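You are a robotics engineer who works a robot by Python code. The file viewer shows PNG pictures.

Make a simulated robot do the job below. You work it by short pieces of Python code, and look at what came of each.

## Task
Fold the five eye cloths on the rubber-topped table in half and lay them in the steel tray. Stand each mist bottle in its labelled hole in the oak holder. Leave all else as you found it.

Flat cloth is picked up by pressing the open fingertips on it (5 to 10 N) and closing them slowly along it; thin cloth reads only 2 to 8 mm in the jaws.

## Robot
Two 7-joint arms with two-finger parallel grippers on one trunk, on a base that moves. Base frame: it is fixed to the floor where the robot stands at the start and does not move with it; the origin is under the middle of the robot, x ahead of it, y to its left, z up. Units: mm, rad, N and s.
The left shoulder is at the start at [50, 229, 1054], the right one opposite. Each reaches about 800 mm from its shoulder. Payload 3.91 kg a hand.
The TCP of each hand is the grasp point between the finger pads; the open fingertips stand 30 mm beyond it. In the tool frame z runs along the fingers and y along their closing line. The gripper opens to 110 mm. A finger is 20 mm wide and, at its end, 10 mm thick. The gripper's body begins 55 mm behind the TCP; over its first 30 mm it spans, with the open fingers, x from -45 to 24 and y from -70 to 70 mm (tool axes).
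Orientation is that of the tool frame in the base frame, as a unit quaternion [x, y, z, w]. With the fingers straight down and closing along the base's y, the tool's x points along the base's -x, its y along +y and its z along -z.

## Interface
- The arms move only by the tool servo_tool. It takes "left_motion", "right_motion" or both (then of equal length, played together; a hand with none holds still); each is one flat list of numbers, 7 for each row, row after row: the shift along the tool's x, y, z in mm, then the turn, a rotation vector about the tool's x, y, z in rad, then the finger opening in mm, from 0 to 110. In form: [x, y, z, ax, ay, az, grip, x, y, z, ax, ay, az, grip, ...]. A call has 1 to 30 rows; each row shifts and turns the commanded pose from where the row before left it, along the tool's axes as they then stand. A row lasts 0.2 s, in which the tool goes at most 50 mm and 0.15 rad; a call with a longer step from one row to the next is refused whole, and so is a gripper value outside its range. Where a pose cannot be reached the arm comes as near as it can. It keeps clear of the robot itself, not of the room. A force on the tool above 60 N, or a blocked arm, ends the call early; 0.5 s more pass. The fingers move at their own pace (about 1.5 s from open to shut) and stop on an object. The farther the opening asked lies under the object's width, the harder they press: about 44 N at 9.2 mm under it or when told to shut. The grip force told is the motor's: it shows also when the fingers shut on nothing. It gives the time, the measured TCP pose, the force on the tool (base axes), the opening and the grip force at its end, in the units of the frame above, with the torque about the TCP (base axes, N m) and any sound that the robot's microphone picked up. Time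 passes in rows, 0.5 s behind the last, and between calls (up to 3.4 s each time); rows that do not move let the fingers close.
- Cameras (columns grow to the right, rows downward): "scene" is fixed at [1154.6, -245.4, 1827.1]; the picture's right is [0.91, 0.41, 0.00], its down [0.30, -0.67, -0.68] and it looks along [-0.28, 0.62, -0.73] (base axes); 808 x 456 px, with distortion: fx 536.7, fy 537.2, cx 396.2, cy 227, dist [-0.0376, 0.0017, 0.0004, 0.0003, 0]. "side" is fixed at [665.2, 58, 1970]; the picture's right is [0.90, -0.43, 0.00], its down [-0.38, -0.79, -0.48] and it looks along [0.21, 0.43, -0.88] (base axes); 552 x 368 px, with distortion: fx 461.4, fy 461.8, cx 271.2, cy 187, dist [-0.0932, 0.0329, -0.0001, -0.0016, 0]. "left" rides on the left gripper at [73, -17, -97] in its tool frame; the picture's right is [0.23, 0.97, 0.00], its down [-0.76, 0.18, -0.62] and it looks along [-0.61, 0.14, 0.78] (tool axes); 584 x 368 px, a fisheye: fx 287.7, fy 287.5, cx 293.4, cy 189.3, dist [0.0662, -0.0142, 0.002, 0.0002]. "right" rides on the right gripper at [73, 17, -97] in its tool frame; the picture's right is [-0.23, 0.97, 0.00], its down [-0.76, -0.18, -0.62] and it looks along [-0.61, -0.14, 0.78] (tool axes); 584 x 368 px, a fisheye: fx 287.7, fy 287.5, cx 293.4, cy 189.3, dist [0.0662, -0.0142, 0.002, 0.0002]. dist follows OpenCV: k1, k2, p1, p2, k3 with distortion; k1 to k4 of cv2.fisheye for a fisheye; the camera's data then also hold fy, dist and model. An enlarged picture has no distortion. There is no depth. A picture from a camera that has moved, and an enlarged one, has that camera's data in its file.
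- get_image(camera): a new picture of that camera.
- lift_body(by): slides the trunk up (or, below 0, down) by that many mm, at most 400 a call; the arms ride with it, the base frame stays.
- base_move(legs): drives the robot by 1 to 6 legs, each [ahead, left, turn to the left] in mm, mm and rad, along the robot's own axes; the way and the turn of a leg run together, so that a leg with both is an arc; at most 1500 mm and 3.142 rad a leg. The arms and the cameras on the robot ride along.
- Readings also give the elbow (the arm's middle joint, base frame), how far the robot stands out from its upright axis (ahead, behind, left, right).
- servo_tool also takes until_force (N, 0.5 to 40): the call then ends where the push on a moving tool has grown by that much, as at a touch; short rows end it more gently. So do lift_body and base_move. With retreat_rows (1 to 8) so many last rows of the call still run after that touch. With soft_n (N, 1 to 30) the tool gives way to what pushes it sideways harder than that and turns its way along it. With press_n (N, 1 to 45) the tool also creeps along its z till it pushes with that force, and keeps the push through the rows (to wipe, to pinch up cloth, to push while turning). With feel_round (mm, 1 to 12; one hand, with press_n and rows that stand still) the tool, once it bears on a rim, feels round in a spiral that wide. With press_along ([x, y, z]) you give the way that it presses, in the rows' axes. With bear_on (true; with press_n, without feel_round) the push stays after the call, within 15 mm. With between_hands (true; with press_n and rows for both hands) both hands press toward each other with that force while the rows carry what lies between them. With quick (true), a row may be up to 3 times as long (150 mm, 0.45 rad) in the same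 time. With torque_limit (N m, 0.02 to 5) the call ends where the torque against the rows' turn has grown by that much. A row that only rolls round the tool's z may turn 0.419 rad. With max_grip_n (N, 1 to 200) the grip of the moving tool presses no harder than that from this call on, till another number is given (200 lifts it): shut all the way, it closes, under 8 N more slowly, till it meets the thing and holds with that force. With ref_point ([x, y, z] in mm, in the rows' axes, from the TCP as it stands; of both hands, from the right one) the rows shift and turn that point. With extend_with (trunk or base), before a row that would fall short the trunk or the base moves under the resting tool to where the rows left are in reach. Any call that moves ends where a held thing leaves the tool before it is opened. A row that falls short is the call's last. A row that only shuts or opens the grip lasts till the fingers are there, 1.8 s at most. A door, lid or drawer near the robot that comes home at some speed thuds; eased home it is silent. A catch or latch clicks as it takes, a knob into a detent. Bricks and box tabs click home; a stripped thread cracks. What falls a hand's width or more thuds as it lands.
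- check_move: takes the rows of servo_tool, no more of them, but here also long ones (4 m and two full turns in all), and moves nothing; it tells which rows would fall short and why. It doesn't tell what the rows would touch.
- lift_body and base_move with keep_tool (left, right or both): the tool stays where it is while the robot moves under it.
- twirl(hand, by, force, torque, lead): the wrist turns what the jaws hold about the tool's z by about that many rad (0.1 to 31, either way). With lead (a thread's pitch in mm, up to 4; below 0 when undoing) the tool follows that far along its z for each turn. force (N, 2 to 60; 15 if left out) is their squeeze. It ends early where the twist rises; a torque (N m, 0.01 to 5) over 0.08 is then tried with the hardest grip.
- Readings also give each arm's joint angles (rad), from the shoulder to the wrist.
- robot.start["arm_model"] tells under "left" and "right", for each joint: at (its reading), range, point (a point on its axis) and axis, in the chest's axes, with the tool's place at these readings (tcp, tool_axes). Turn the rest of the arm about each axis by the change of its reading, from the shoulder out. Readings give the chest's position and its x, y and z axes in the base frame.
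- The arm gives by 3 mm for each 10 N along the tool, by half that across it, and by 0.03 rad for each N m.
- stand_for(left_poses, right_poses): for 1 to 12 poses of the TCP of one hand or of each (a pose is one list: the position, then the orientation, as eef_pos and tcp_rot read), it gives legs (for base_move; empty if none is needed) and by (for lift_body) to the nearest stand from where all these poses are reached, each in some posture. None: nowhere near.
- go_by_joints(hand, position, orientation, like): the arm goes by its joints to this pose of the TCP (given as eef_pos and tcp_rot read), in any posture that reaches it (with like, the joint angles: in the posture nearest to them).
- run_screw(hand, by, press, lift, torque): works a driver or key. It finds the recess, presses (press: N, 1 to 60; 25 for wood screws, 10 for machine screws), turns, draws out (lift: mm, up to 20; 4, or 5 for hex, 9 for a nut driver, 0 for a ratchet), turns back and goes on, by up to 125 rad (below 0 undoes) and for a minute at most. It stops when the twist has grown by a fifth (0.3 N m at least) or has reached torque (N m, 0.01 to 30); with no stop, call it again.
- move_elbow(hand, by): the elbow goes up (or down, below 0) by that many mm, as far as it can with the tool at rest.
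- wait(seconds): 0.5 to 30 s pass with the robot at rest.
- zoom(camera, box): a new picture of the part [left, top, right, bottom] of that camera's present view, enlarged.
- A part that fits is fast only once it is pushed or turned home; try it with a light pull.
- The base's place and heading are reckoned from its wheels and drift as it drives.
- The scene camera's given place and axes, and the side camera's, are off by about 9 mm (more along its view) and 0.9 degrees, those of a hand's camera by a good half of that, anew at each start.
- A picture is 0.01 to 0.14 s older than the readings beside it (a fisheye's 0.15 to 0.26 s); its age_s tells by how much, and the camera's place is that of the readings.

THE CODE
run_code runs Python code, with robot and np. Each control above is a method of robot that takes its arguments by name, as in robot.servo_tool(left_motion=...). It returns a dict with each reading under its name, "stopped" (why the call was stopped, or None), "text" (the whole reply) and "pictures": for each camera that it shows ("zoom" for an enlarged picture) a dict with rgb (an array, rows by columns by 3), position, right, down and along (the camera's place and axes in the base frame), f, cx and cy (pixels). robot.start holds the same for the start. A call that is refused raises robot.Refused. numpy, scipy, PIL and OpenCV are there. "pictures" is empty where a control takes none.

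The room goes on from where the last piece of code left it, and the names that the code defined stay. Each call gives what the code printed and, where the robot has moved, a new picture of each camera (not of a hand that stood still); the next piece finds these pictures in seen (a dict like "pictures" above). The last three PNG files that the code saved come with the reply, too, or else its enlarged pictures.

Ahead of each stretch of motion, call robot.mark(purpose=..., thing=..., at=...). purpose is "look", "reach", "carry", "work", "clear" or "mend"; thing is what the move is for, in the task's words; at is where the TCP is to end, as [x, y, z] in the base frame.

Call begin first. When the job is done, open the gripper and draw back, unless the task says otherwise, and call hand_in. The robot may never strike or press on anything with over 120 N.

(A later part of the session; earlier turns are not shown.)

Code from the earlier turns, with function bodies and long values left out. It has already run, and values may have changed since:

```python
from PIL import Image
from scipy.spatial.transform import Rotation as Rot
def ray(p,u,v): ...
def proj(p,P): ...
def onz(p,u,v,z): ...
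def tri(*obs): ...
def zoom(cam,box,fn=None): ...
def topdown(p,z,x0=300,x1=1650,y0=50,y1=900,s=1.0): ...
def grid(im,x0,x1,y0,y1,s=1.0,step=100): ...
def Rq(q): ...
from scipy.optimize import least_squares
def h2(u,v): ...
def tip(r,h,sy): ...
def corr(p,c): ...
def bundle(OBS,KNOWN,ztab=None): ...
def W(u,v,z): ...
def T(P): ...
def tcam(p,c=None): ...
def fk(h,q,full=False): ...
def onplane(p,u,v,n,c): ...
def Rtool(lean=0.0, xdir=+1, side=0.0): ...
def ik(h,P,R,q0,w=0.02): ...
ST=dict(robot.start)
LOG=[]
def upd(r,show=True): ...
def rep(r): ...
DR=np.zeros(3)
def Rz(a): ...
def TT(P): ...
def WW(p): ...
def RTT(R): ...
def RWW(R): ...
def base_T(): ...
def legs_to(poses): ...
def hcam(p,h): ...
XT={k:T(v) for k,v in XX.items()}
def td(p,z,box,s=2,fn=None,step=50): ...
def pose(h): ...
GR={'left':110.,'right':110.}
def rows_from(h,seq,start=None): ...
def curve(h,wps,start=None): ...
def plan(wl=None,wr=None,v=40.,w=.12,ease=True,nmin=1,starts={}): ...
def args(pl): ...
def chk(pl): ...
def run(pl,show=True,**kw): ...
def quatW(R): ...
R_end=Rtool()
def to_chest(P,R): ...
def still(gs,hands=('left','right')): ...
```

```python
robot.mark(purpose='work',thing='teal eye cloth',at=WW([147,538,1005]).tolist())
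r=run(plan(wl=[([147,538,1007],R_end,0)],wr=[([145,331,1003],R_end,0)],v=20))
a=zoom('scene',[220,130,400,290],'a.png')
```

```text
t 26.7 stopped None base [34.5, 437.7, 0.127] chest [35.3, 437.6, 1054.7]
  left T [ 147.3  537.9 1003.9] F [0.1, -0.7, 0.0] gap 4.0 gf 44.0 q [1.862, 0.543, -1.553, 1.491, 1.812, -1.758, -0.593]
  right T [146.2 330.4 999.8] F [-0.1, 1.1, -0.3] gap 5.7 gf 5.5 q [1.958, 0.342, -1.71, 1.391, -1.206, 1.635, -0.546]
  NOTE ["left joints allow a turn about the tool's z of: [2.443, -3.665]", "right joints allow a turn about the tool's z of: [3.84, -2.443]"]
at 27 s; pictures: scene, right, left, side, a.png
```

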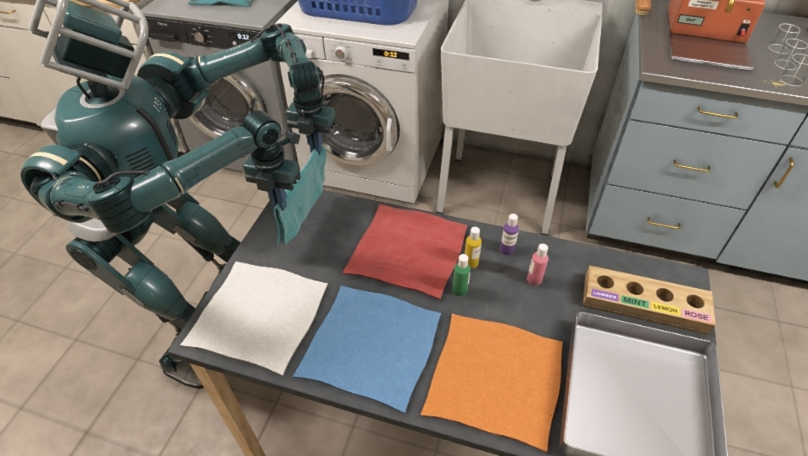

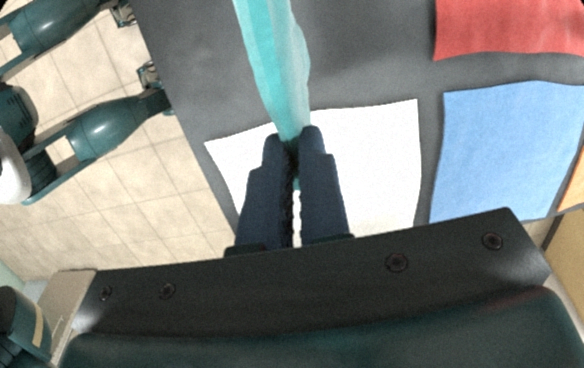

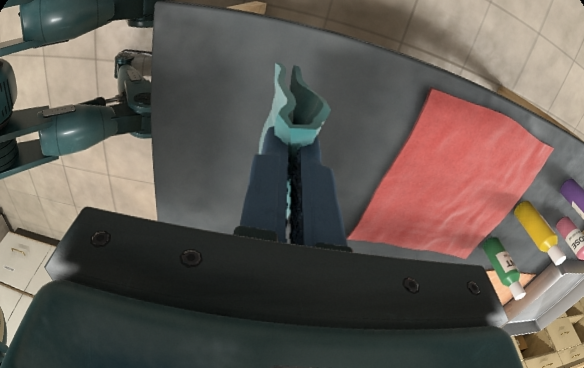

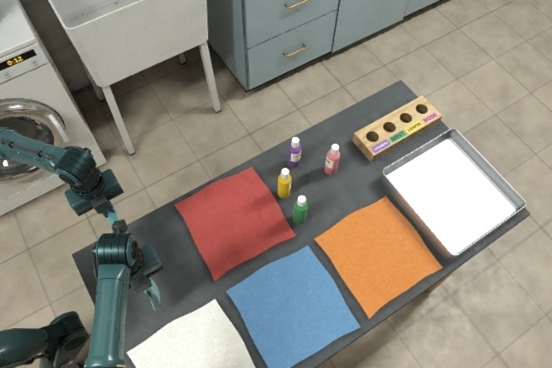

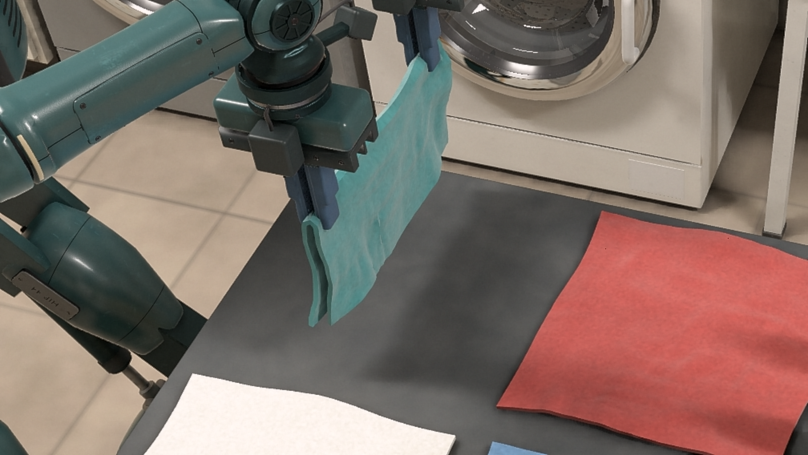

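```python
L=legs_to([(-370,0,0),(0,-370,np.pi/2),(930,-275,np.pi/2)]);print(L)
robot.mark(purpose='carry',thing='teal eye cloth',at=WW([884,300,1000]).tolist())
r=upd(robot.base_move(legs=L));print(base_T(),r['stands out'])
```

```text
[[-21.098549827705682, -399.5995042589183, -0.001336293856408266], [-3.650117290906686e-14, -581.1946409141118, 1.5707963267948966], [95.00000000000021, -930.0, 0.0]]
t 44.1 stopped None base [1348.9, -64.1, 1.71] chest [1350.3, -65.9, 1054.7]
  left T [ 745.7  228.8 1003.6] F [0.2, 0.1, -0.3] gap 3.8 gf 44.1 q [1.861, 0.545, -1.553, 1.491, 1.81, -1.758, -0.595]
  right T [ 954.5  230.9 1000. ] F [-0.3, -0.1, 0.0] gap 5.5 gf 4.6 q [1.957, 0.347, -1.707, 1.395, -1.206, 1.632, -0.546]
  NOTE ['cut short: leg 2']
[ 892.  -263.     1.6] [550.0, 300.0, 430.0, 380.0]
at 44 s; pictures: scene, right, left, side
```

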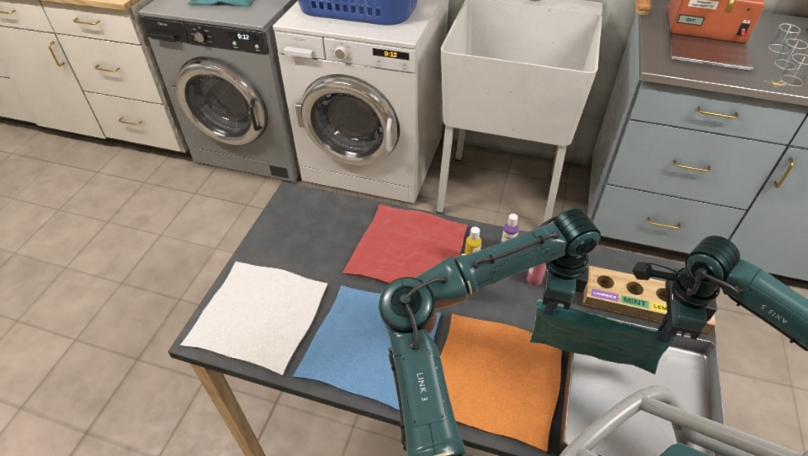

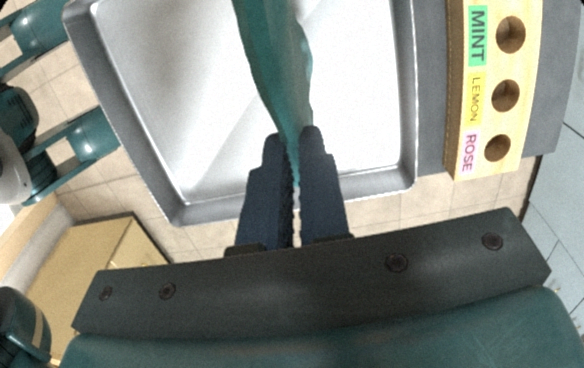

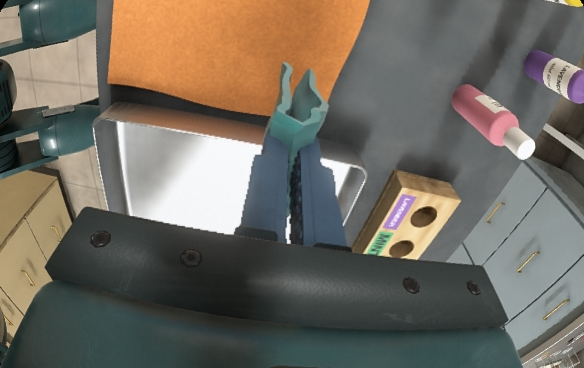

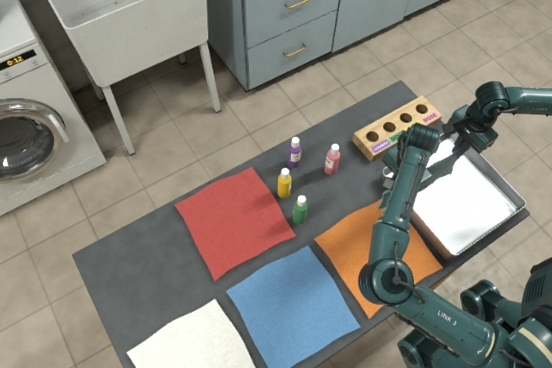

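```python
print(LOG[-1]['text'])
pr=hcam(seen['right'],'right');pl_=hcam(seen['left'],'left')
td(pr,840,(800,1200,-20,520),1.6,'a.png');td(pl_,840,(700,1100,-20,520),1.6,'b.png')
for k,uv in dict(hole_mint=(510,35),hole_lemon=(505,96),hole_rose=(498,147)).items(): print(k,onz(pr,*uv,836),XT[k])
print(onz(pl_,423,218,836),XT['hole_lav'],onz(pl_,525,149,919),XT['cap_rose'])
a=zoom('scene',[510,260,730,400],'c.png');ZC=tcam(a,'scene')
```

```text
t: 44.1
left_eef_pos: [1142.1, 405.5, 1003.6]
left_tcp_rot: [-0.071, 0.997, -0.001, 0.0]
left_force: [0.2, 0.1, -0.3]
left_moment: [-0.01, -0.04, -0.15]
left_finger_gap: 3.8
left_grip_force: 44.1
left_joint angles: [1.861, 0.545, -1.553, 1.491, 1.81, -1.758, -0.595]
left_elbow: [937.9, 192.7, 1134.0]
right_eef_pos: [1349.0, 433.7, 1000.0]
right_tcp_rot: [-0.074, 0.997, -0.004, -0.002]
right_force: [-0.3, -0.1, 0.0]
right_moment: [0.01, 0.02, -0.02]
right_finger_gap: 5.5
right_grip_force: 4.6
right_joint angles: [1.957, 0.347, -1.707, 1.395, -1.206, 1.632, -0.546]
right_elbow: [1617.9, 302.1, 1164.0]
trunk travel left (down, up): [-275.0, 228.0]
robot x, y, heading: [1348.9, -64.1, 1.71]
stands out: [550.0, 300.0, 430.0, 380.0]
chest position: [1350.3, -65.9, 1054.7]
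chest axes: [[-0.1384, 0.9904, 0.0], [-0.9904, -0.1384, -0.0002], [-0.0002, 0.0, 1.0]]
cut short: leg 2
hole_mint [943.  447.1 836. ] [969.6 439.8 835.8]
hole_lemon [1008.7  448.6  836. ] [1035.6  439.7  835.8]
hole_rose [1073.5  451.3  836. ] [1102.   440.2  835.8]
[881.5 450.8 836. ] [903.4 439.3 835.8] [719.1 435.6 919. ] [744.5 431.  919.2]
at 44 s; pictures: a.png, b.png, c.png
```

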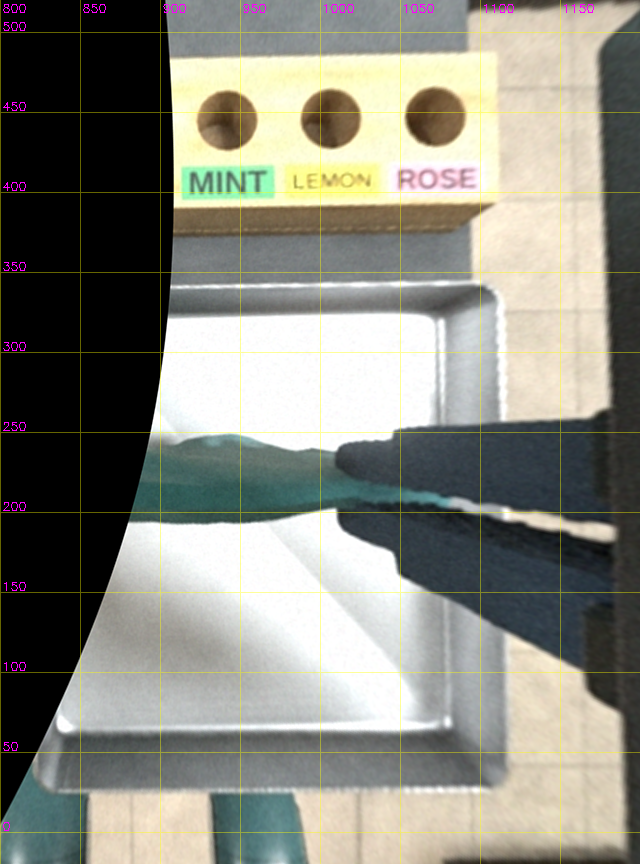

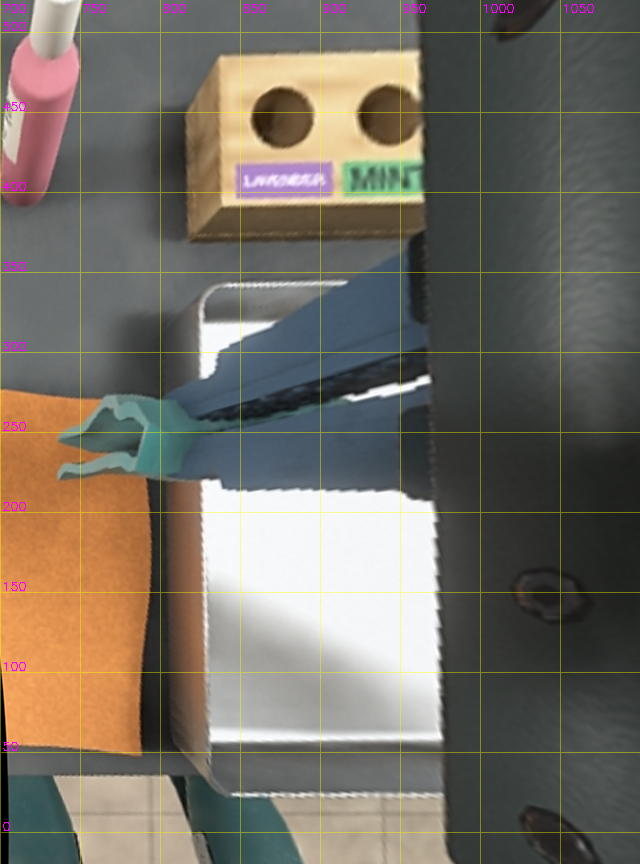

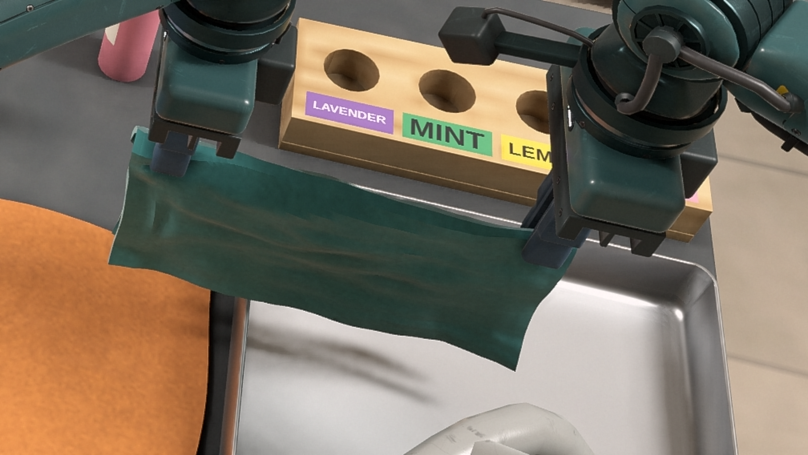

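```python
def register(obs,show=True):
    # obs: (hand, raw picture, (u,v) pixel, table point [nan = free axis])
    global DR
    D0=DR.copy()
    def f(d):
        global DR
        DR=d;r=[]
        for h,p,uv,X in obs:
            q=onz(hcam(p,h),*uv,X[2]);r+=[q[i]-X[i] for i in(0,1) if not np.isnan(X[i])]
        return np.array(r)
    s=least_squares(f,D0,x_scale=[1,1,.001],loss='soft_l1',f_scale=2);res=f(s.x)
    if show: print('DR',DR[:2],np.degrees(DR[2]),'res',res,'base',base_T()[:2],np.degrees(base_T()[2]))
nan=np.nan
def tdpix(p,u,v,z): return tuple(proj(p,[u,v,z])[0])
R_,L_=seen['right'],seen['left']
obs=[('right',R_,uv,XT[k]) for k,uv in dict(hole_mint=(510,35),hole_lemon=(505,96),hole_rose=(498,147)).items()]
obs+=[('left',L_,(423,218),XT['hole_lav'])]
obs+=[('right',R_,tdpix(pr,915,341,840),[nan,332,844]),('right',R_,tdpix(pr,1085,343,840),[nan,331,844]),('right',R_,tdpix(pr,850,25,840),[nan,22,844]),('right',R_,tdpix(pr,1085,27,840),[nan,21,844]),
('right',R_,tdpix(pr,1114,300,840),[1131,nan,844]),('right',R_,tdpix(pr,1116,60,840),[1131,nan,844]),
('left',L_,tdpix(pl_,825,320,840),[846.5,nan,844]),('left',L_,tdpix(pl_,831,60,840),[845,nan,844]),('left',L_,tdpix(pl_,880,22,840),[nan,22,844]),('left',L_,tdpix(pl_,870,342,840),[nan,333,844]),
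('left',L_,tdpix(pl_,787,48,840),XT['or_c'])]
register(obs)
for h in('left','right'): print(h,pose(h)[0],Rot.from_matrix(pose(h)[1]).as_euler('xyz',degrees=True),[proj(ZC,TT(tip(ST,h,s)))[0] for s in(-13,)])
for uv in((108,263),(515,370),(310,320),(135,127),(578,250)): print(onplane(ZC,*uv,[0,1,0],218))
pl_=hcam(L_,'left')
print(tri((ZC,108,263),(pl_,283,63)))
```

```text
DR [17.4 10.6] -1.1193070126299554 res [-0.6 -0.4 -0.8 -0.1 -2.2  0.8  4.3  5.   0.2 -0.1  0.4 -1.1  2.5 -0.1 -0.3  2.1 -3.6  0.6 -2.6 -0.7] base [ 904.1 -269.7] 89.65647595474081
left [ 767.4  224.8 1003.6] [-179.9   -0.   179.8] [array([162.6, 169.3])]
right [ 976.2  222.8 1000. ] [-179.6   -0.3 -179.8] [array([530.6, 262.9])]
[754.4 218.  851. ]
[1008.2  218.   844.6]
[884.3 218.  843.3]
[745.8 218.  999.8]
[998.3 218.  981. ]
(array([754.9, 217.1, 852.9]), [0.7, 0.7])
at 44 s; pictures: none, as the robot has not moved
```

```python
a=zoom('side',[380,100,500,210],'a.png');ZD=tcam(a,'side')
for v in(205,218,230): 
    P=onplane(ZC,515,370,[0,1,0],v);print(P,proj(ZD,P))
a=zoom('left',[230,40,360,170],'b.png')
```

```text
[1001.5  205.   864.7] [[316.7 251.1]]
[1008.2  218.   844.6] [[303.5 248.2]]
[1014.4  230.   826. ] [[291.8 245.5]]
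at 44 s; pictures: a.png, b.png
```

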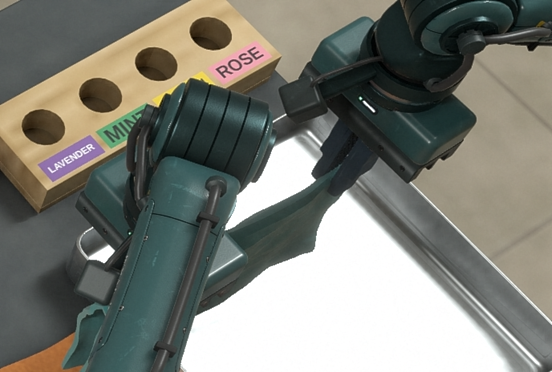

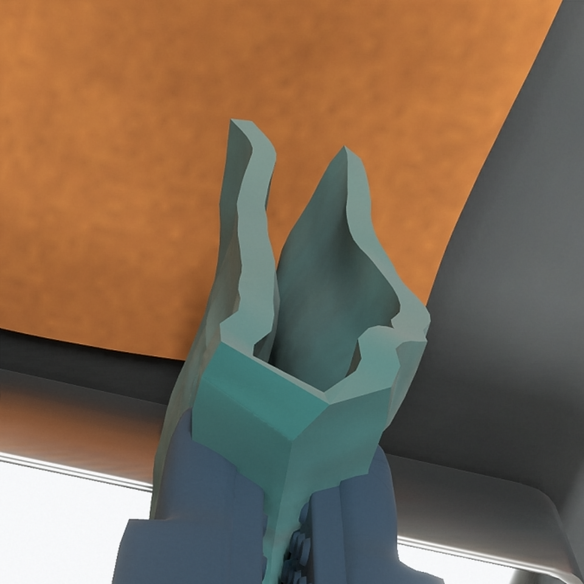

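```python
def Rn(lean=0.,side=0.,yaw=0.): return Rz(np.pi/2+yaw)@Rtool(lean,side=side)   # robot faces +v
DZ={'left':2.,'right':-2.}  # told z of each hand at equal true height
def two(uc,sep,pts,g=0):
    # pts: (du,v,tip z,lean)
    out={}
    for h,s in(('left',-1),('right',1)):
        w=[]
        for du,v,z,le in pts:
            R=Rn(le);w.append((np.array([uc+du+s*sep/2,v,z+DZ[h]])-30*R[:,2],R,g))
        out[h]=w
    return out['left'],out['right']
wl,wr=two(985,208.5,[(-60,265,985,0),(-8,298,978,0),(0,304,950,0),(0,304,930,0)])
pl=plan(wl,wr,v=18);chk(pl)
robot.mark(purpose='carry',thing='teal eye cloth',at=WW([881,190,842]).tolist())
r=run(pl)
a=zoom('scene',[540,270,760,410],'a.png');a=zoom('side',[370,100,530,230],'b.png')
```

```text
CHECK every row is in reach
t 47.2 stopped None base [1349.0, -64.1, 1.71] chest [1350.6, -65.7, 1054.8]
  left T [881.2 304.3 962.1] F [0.6, 0.0, 0.1] gap 3.8 gf 43.8 q [1.768, 0.065, -1.604, 0.862, 1.733, -1.682, -0.756]
  right T [1089.4  303.8  957.7] F [-0.1, 0.2, -0.1] gap 5.5 gf 4.8 q [1.841, 0.456, -1.752, 1.127, -1.326, 1.618, -0.923]
  NOTE ["left joints allow a turn about the tool's z of: [2.094, -3.84]", "right joints allow a turn about the tool's z of: [4.014, -2.094]"]
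at 48 s; pictures: scene, right, left, side, a.png, b.png
```

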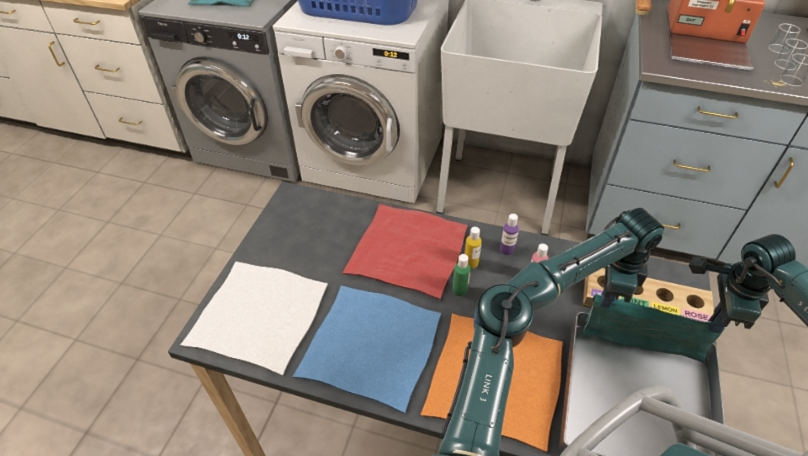

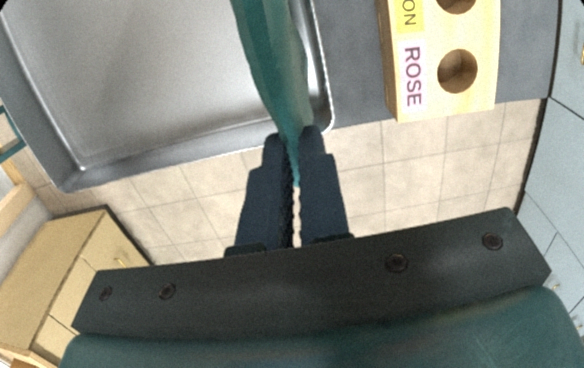

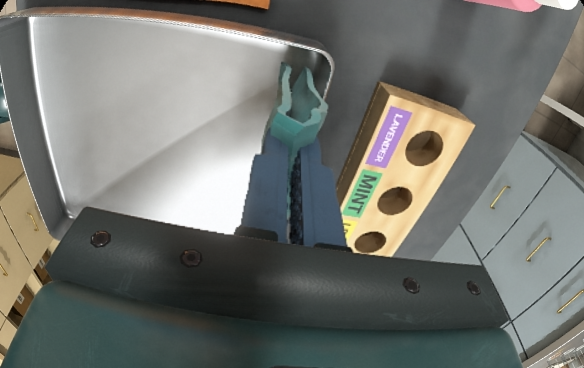

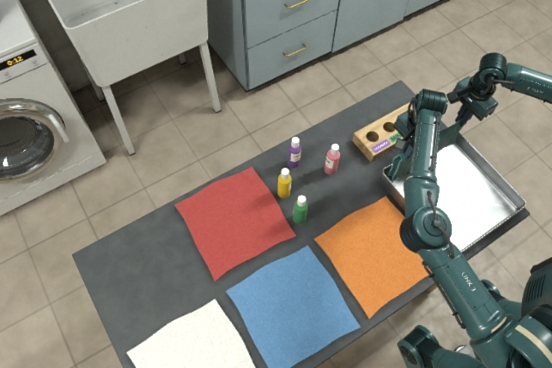

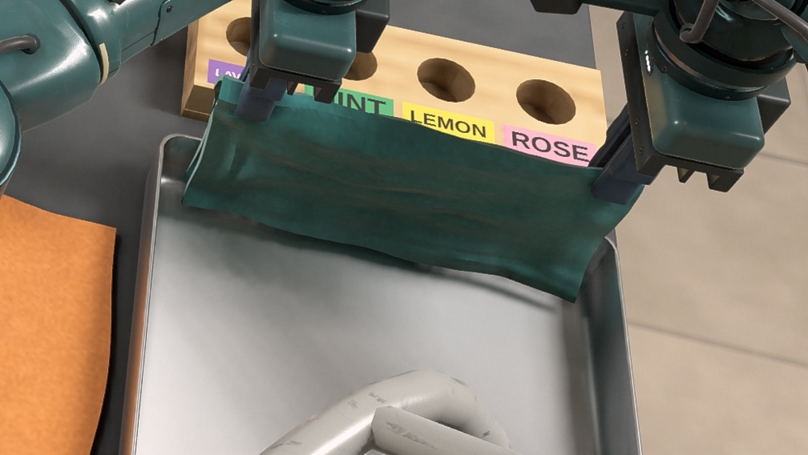

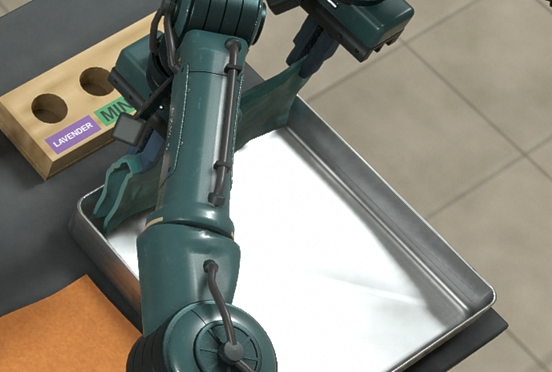

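```python
wl,wr=two(984,208.5,[(0,298,916,.03),(0,272,892,.12),(0,238,860,.25),(0,207,832,.39),(0,188,816,.47)])
pl=plan(wl,wr,v=13);chk(pl);print(len(pl['left']))
r=run(pl)
a=zoom('scene',[540,290,760,430],'a.png');a=zoom('side',[370,110,530,240],'b.png')
```

```text
CHECK every row is in reach
15
t 51.2 stopped None base [1349.0, -64.1, 1.71] chest [1350.8, -66.1, 1053.6]
  left T [879.2 173.5 845.5] F [-0.5, 0.9, 1.2] gap 4.0 gf 44.2 q [1.696, 0.363, -1.827, 1.972, 1.117, -1.365, 0.131]
  right T [1087.7  173.6  841.6] F [0.4, 0.3, 0.2] gap 5.5 gf 5.2 q [1.77, 0.869, -1.951, 2.18, -2.075, 1.206, -0.138]
  NOTE ["left joints allow a turn about the tool's z of: [3.316, -3.491]", "right joints allow a turn about the tool's z of: [3.316, -3.142]"]
at 51 s; pictures: scene, right, left, side, a.png, b.png
```

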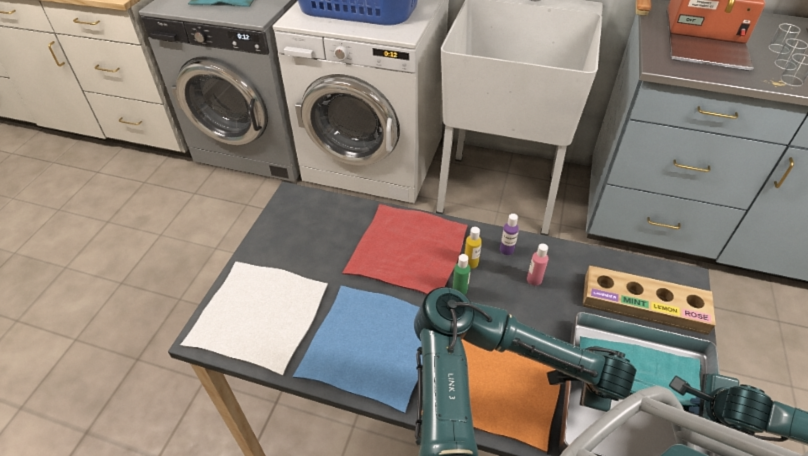

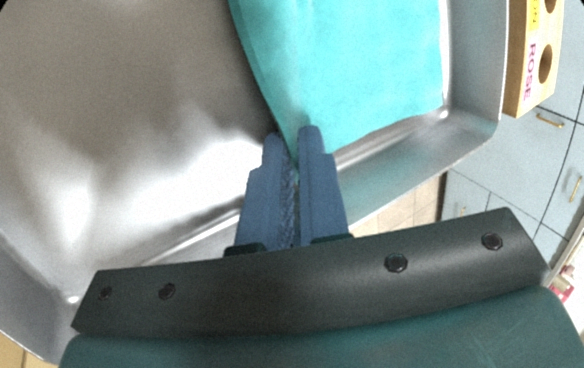

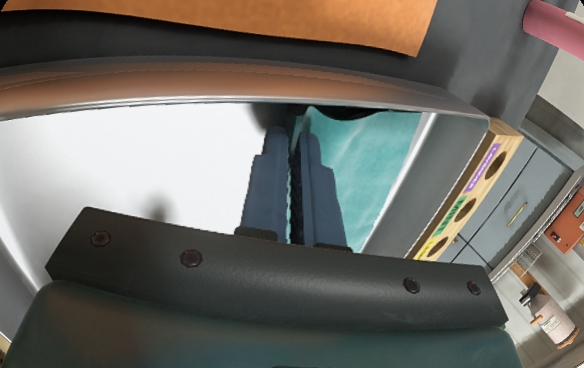

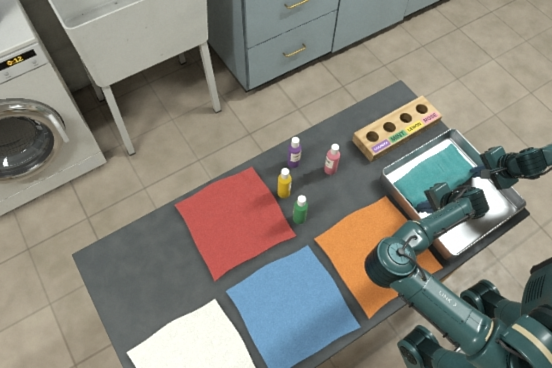

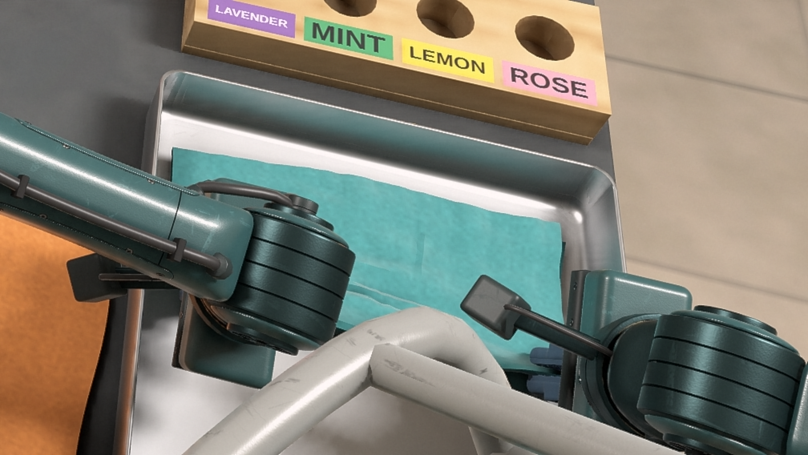

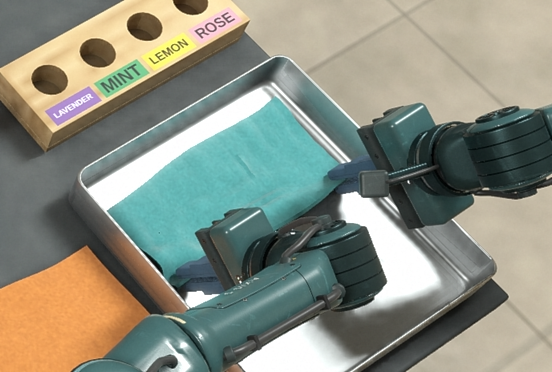

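```python
def release(uc,v_next,sep=207,g1=20,zh=915):
    W_={}
    for h,s in(('left',-1),('right',1)):
        P,R=pose(h);z=R[:,2]
        W_[h]=[(P-z*28,R,g1+4),(P-z*45+[0,0,25],Rot.from_matrix([R,Rn()]).mean().as_matrix(),36),([uc+s*sep/2,v_next,zh+DZ[h]],Rn(),46)]
        GR[h]=g1
    pl=plan(W_['left'],W_['right'],v=28)
    return {h:np.vstack([[0,0,0,0,0,0,g1],pl[h]]) for h in pl}
pl=release(825,150);chk(pl)
robot.mark(purpose='clear',thing='teal eye cloth',at=WW([721,150,917]).tolist())
r=run(pl)
a=zoom('scene',[540,290,760,430],'a.png');a=zoom('side',[370,110,530,240],'b.png')
```

```text
CHECK every row is in reach
t 54.3 stopped None base [1349.0, -64.2, 1.708] chest [1350.9, -65.9, 1054.3]
  left T [721.1 150.2 917.3] F [0.2, 0.0, -0.2] gap 46.4 gf 0.1 q [1.77, 0.836, -1.641, 1.941, 1.728, -1.599, -0.463]
  right T [928.6 151.3 911.5] F [0.3, -0.2, -0.3] gap 46.0 gf 0.1 q [1.855, 0.314, -1.758, 1.705, -1.311, 1.447, -0.225]
  NOTE ["left joints allow a turn about the tool's z of: [2.443, -3.491]", "right joints allow a turn about the tool's z of: [3.665, -2.793]"]
at 54 s; pictures: scene, right, left, side, a.png, b.png
```

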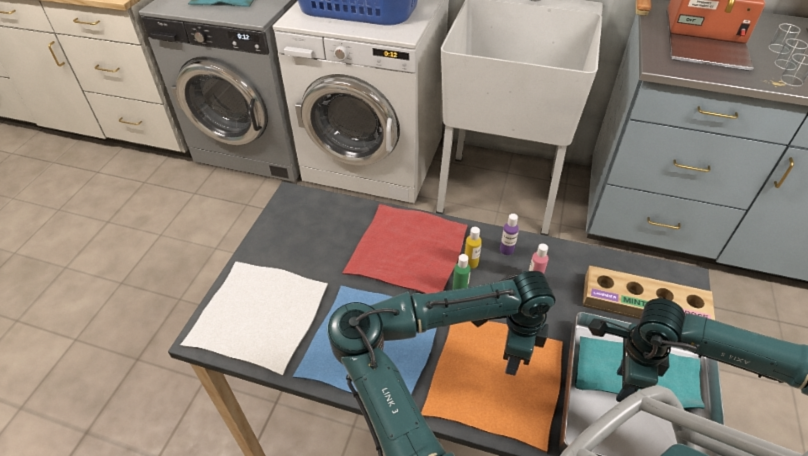

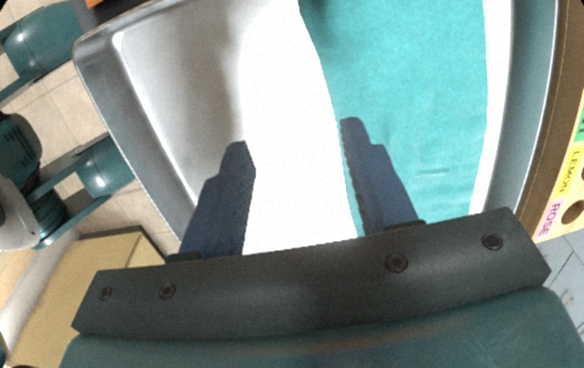

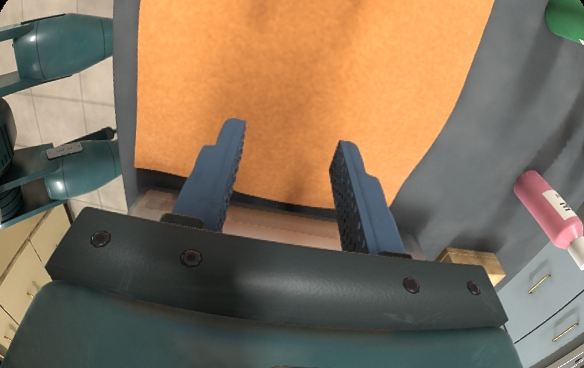

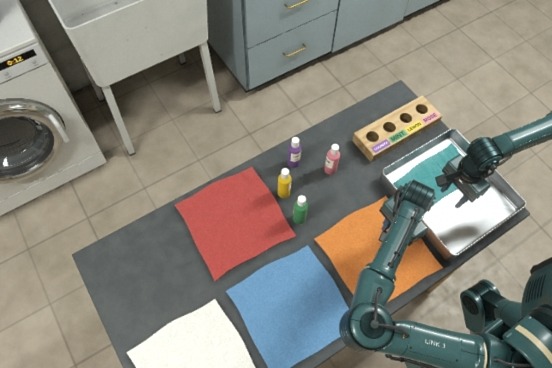

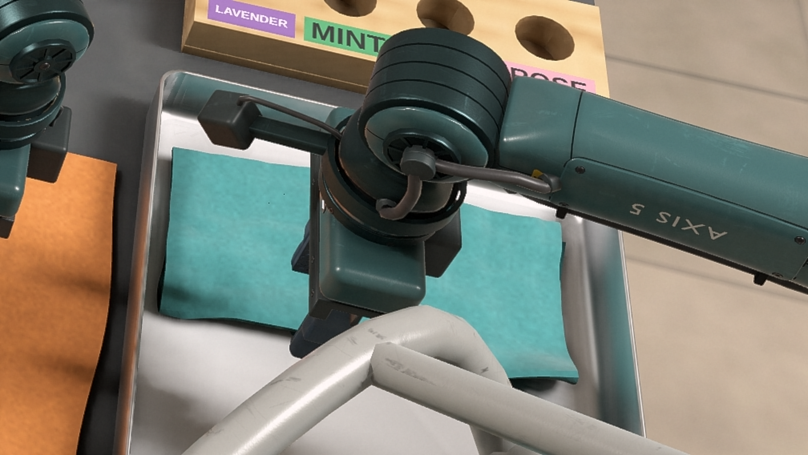

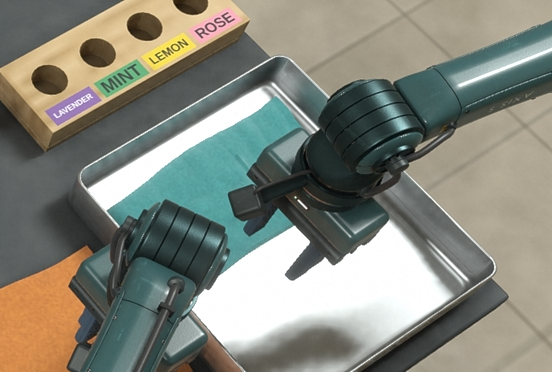

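```python
print('cabinet foot',onz(hcam(seen['right'],'right'),140,230,0))
b=base_T();L=legs_to([(226,-272,b[2])]);print(L)
robot.mark(purpose='reach',thing='white eye cloth',at=WW([45,150,835]).tolist())
r=upd(robot.base_move(legs=L));print(base_T(),r['stands out'])
ZT=tcam(zoom('scene',[540,290,760,456],'a.png'),'scene');ZU=tcam(zoom('side',[370,110,530,270],'b.png'),'side')
td(ZT,808,(820,1160,0,360),2.2,'c.png',25)
```

```text
cabinet foot [1740.2 -939.     0. ]
[[-7.56758282118847, 678.1581497387573, 0.0]]
t 60.7 stopped None base [689.7, -167.2, 1.719] chest [691.0, -167.3, 1054.2]
  left T [ 50.8 144.  917.2] F [-0.3, 0.3, 0.2] gap 46.4 gf 0.0 q [1.77, 0.834, -1.641, 1.939, 1.726, -1.599, -0.461]
  right T [258.  146.6 911.8] F [0.2, -0.2, 0.1] gap 46.0 gf 0.0 q [1.855, 0.314, -1.758, 1.707, -1.312, 1.445, -0.225]
[ 236.9 -276.4    1.6] [480.0, 300.0, 510.0, 360.0]
at 61 s; pictures: scene, right, left, side, a.png, b.png, c.png
```

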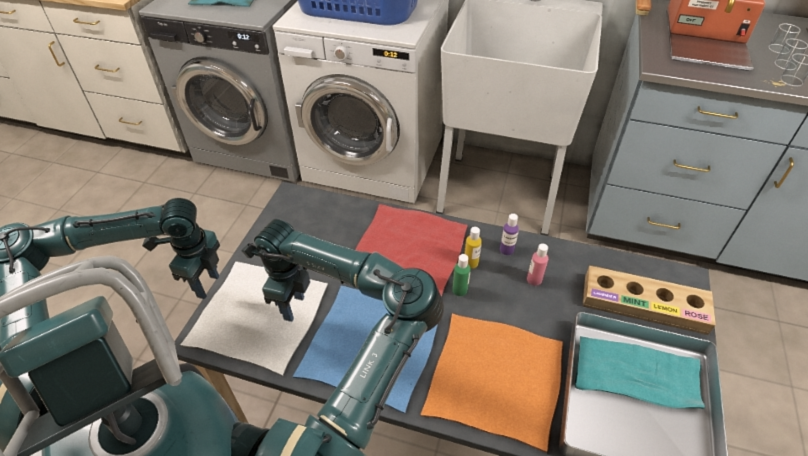

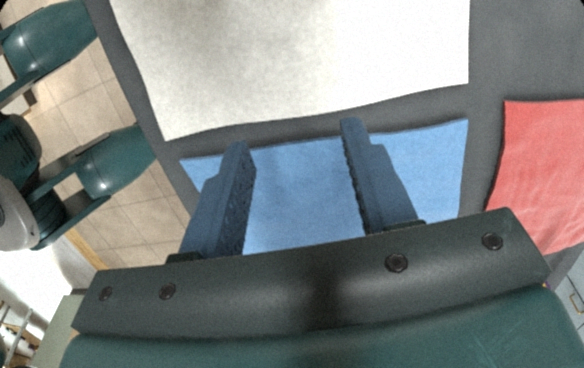

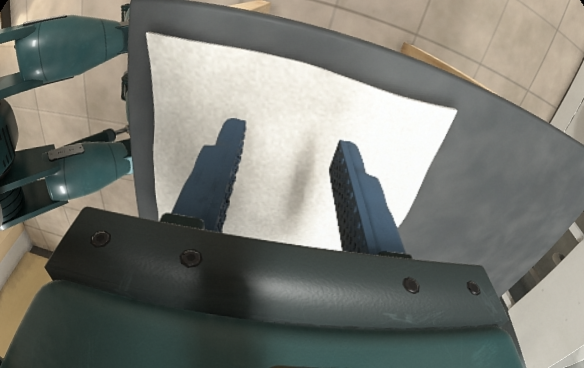

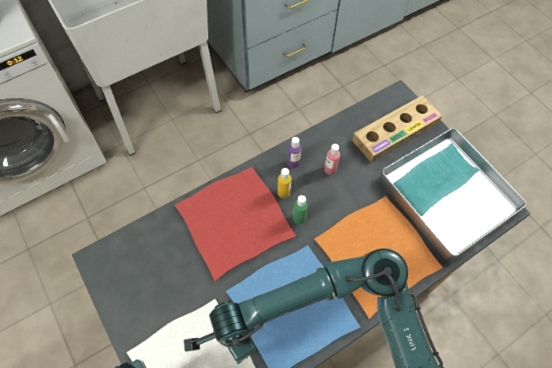

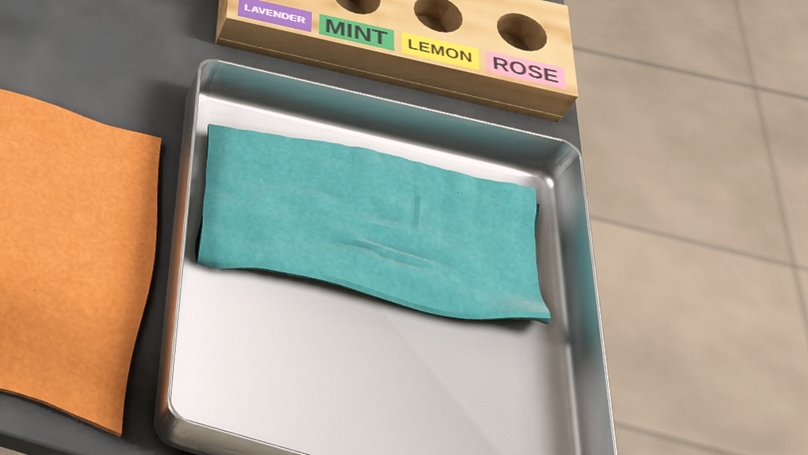

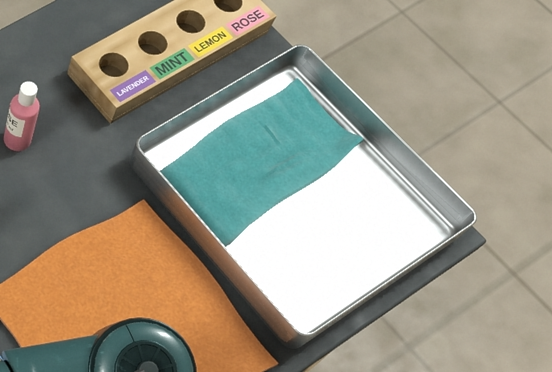

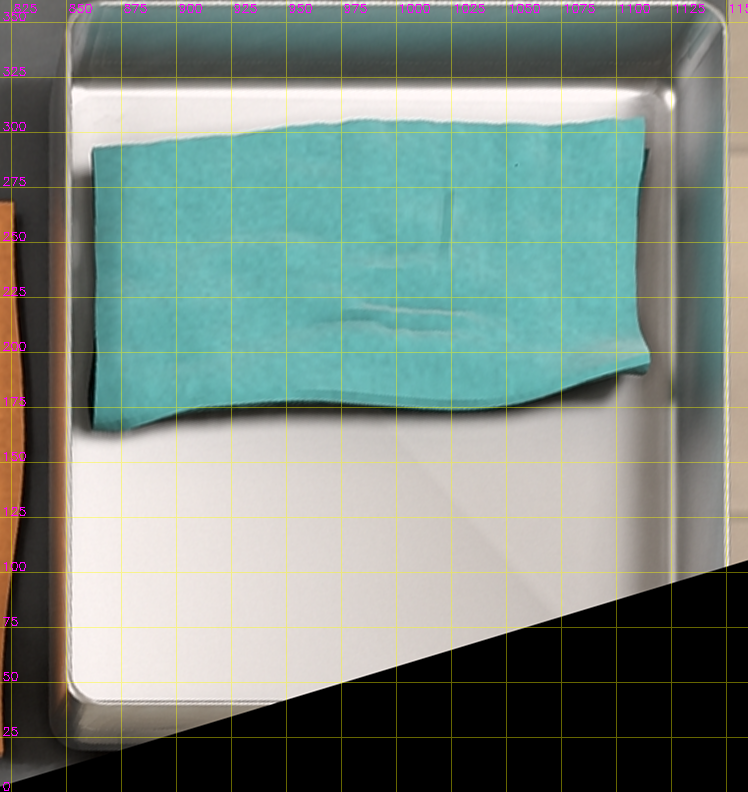

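```python
a=zoom('scene',[640,335,740,420],'a.png');a=zoom('side',[410,130,502,200],'b.png')
R_,L_=seen['right'],seen['left']
obs=[('right',R_,(165,141),XT['wh_c']),('right',R_,(469,83),XT['wh_b']),('right',R_,(180,159),XT['bl_d']),('right',R_,(468,118),XT['bl_a']),('right',R_,(505,100),XT['red_d']),('left',L_,(146,32),XT['wh_d']),('left',L_,(457,110),XT['wh_a'])]
register(obs)
pr=hcam(R_,'right');pl_=hcam(L_,'left')
im=np.hstack([td(pl_,804,(0,150,0,300),2.6,None,25),td(pr,804,(150,310,0,300),2.6,None,25)]);Image.fromarray(im).save('c.png')
for h in('left','right'): print(pose(h)[0])
```

```text
DR [15.6 -0.4] -1.0859953424893438 res [ 0.2 -0.8  1.8  0.5 -1.3  2.9 -0.6 -0.1 -0.9 -2.5  1.1 -0.8 -0.   1.1] base [ 235.2 -287.2] 90.20544964049918
[ 48.9 133.  917.2]
[256.  135.8 911.8]
at 61 s; pictures: a.png, b.png, c.png
```

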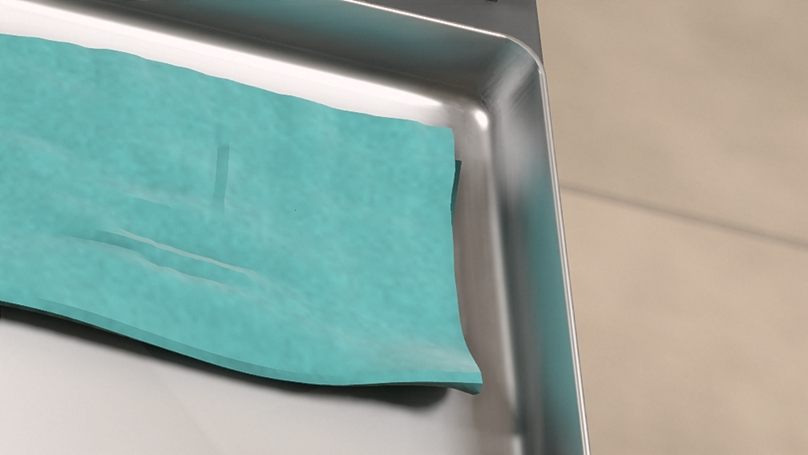

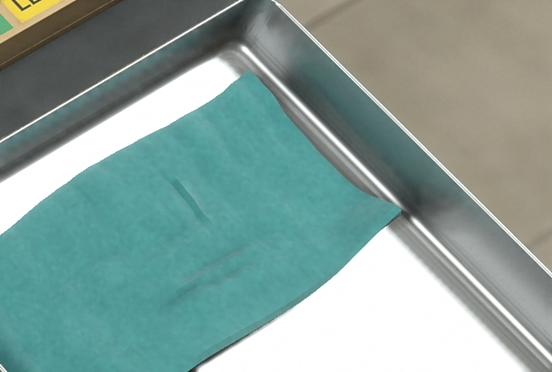

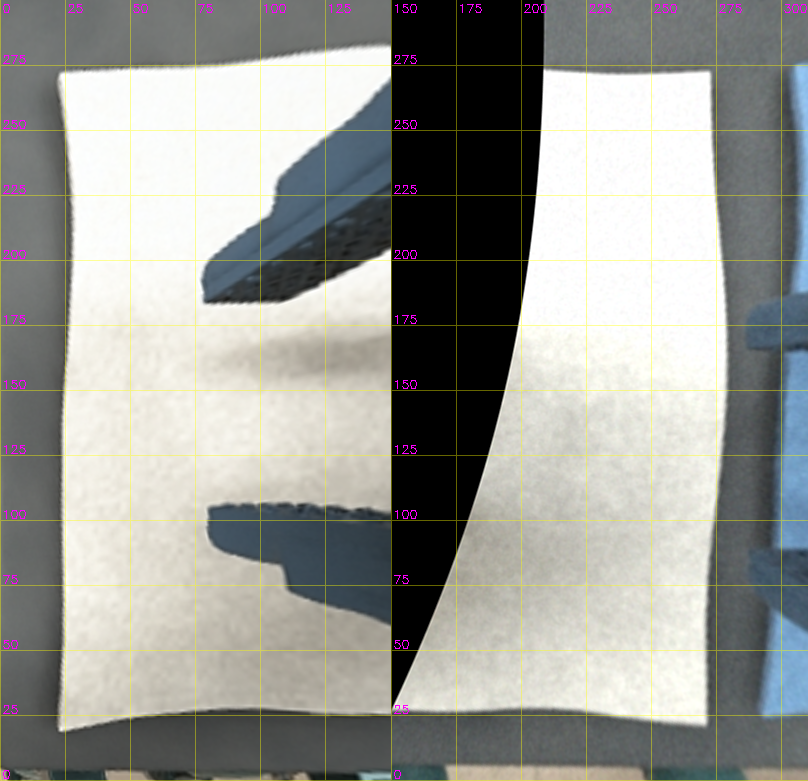

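```python
def pinch(name,pl,pr_,Rl=None,Rr=None):
    Rl=Rn() if Rl is None else Rl;Rr=Rn() if Rr is None else Rr
    robot.mark(purpose='reach',thing=name,at=WW([*pl,835]).tolist())
    p=plan(wl=[([*pl,865],Rl,46),([*pl,841],Rl,46)],wr=[([*pr_,861],Rr,46),([*pr_,837],Rr,46)],v=18)
    r=run(p)
    if r['stopped']: return r
    robot.mark(purpose='work',thing=name,at=WW([*pl,835]).tolist())
    return run(still([46]*5+[42,38,34,30,26,22,18,14,10,5,0,0]),press_n=7)
r=pinch('white eye cloth',(49,150),(254.5,149.5))
a=zoom('left',[220,70,370,200],'a.png');a=zoom('right',[200,40,380,200],'b.png')
```

```text
t 62.2 stopped None base [689.6, -167.2, 1.719] chest [690.7, -167.3, 1054.2]
  left T [ 49.1 150.1 840.9] F [-0.3, 0.1, 0.4] gap 46.4 gf 0.1 q [1.616, 0.808, -1.703, 1.883, 1.573, -1.466, -0.499]
  right T [254.1 149.4 837.2] F [0.0, 0.1, 0.1] gap 46.0 gf 0.1 q [1.723, 0.284, -1.841, 1.656, -1.44, 1.337, -0.239]
  NOTE ["left joints allow a turn about the tool's z of: [2.443, -3.491]", "right joints allow a turn about the tool's z of: [3.316, -2.618]"]
t 70.8 stopped None base [689.6, -167.2, 1.719] chest [690.9, -168.3, 1054.5]
  left T [ 49.4 149.7 835.2] F [1.1, 0.5, 6.3] gap 6.3 gf 7.4 q [1.599, 0.812, -1.7, 1.888, 1.552, -1.454, -0.496]
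  right T [253.9 148.7 831.5] F [-0.6, -0.5, 6.4] gap 7.3 gf 5.5 q [1.71, 0.288, -1.845, 1.663, -1.456, 1.319, -0.229]
  NOTE ["left joints allow a turn about the tool's z of: [2.443, -3.491]", "right joints allow a turn about the tool's z of: [3.665, -2.618]"]
at 71 s; pictures: scene, right, left, side, a.png, b.png
```

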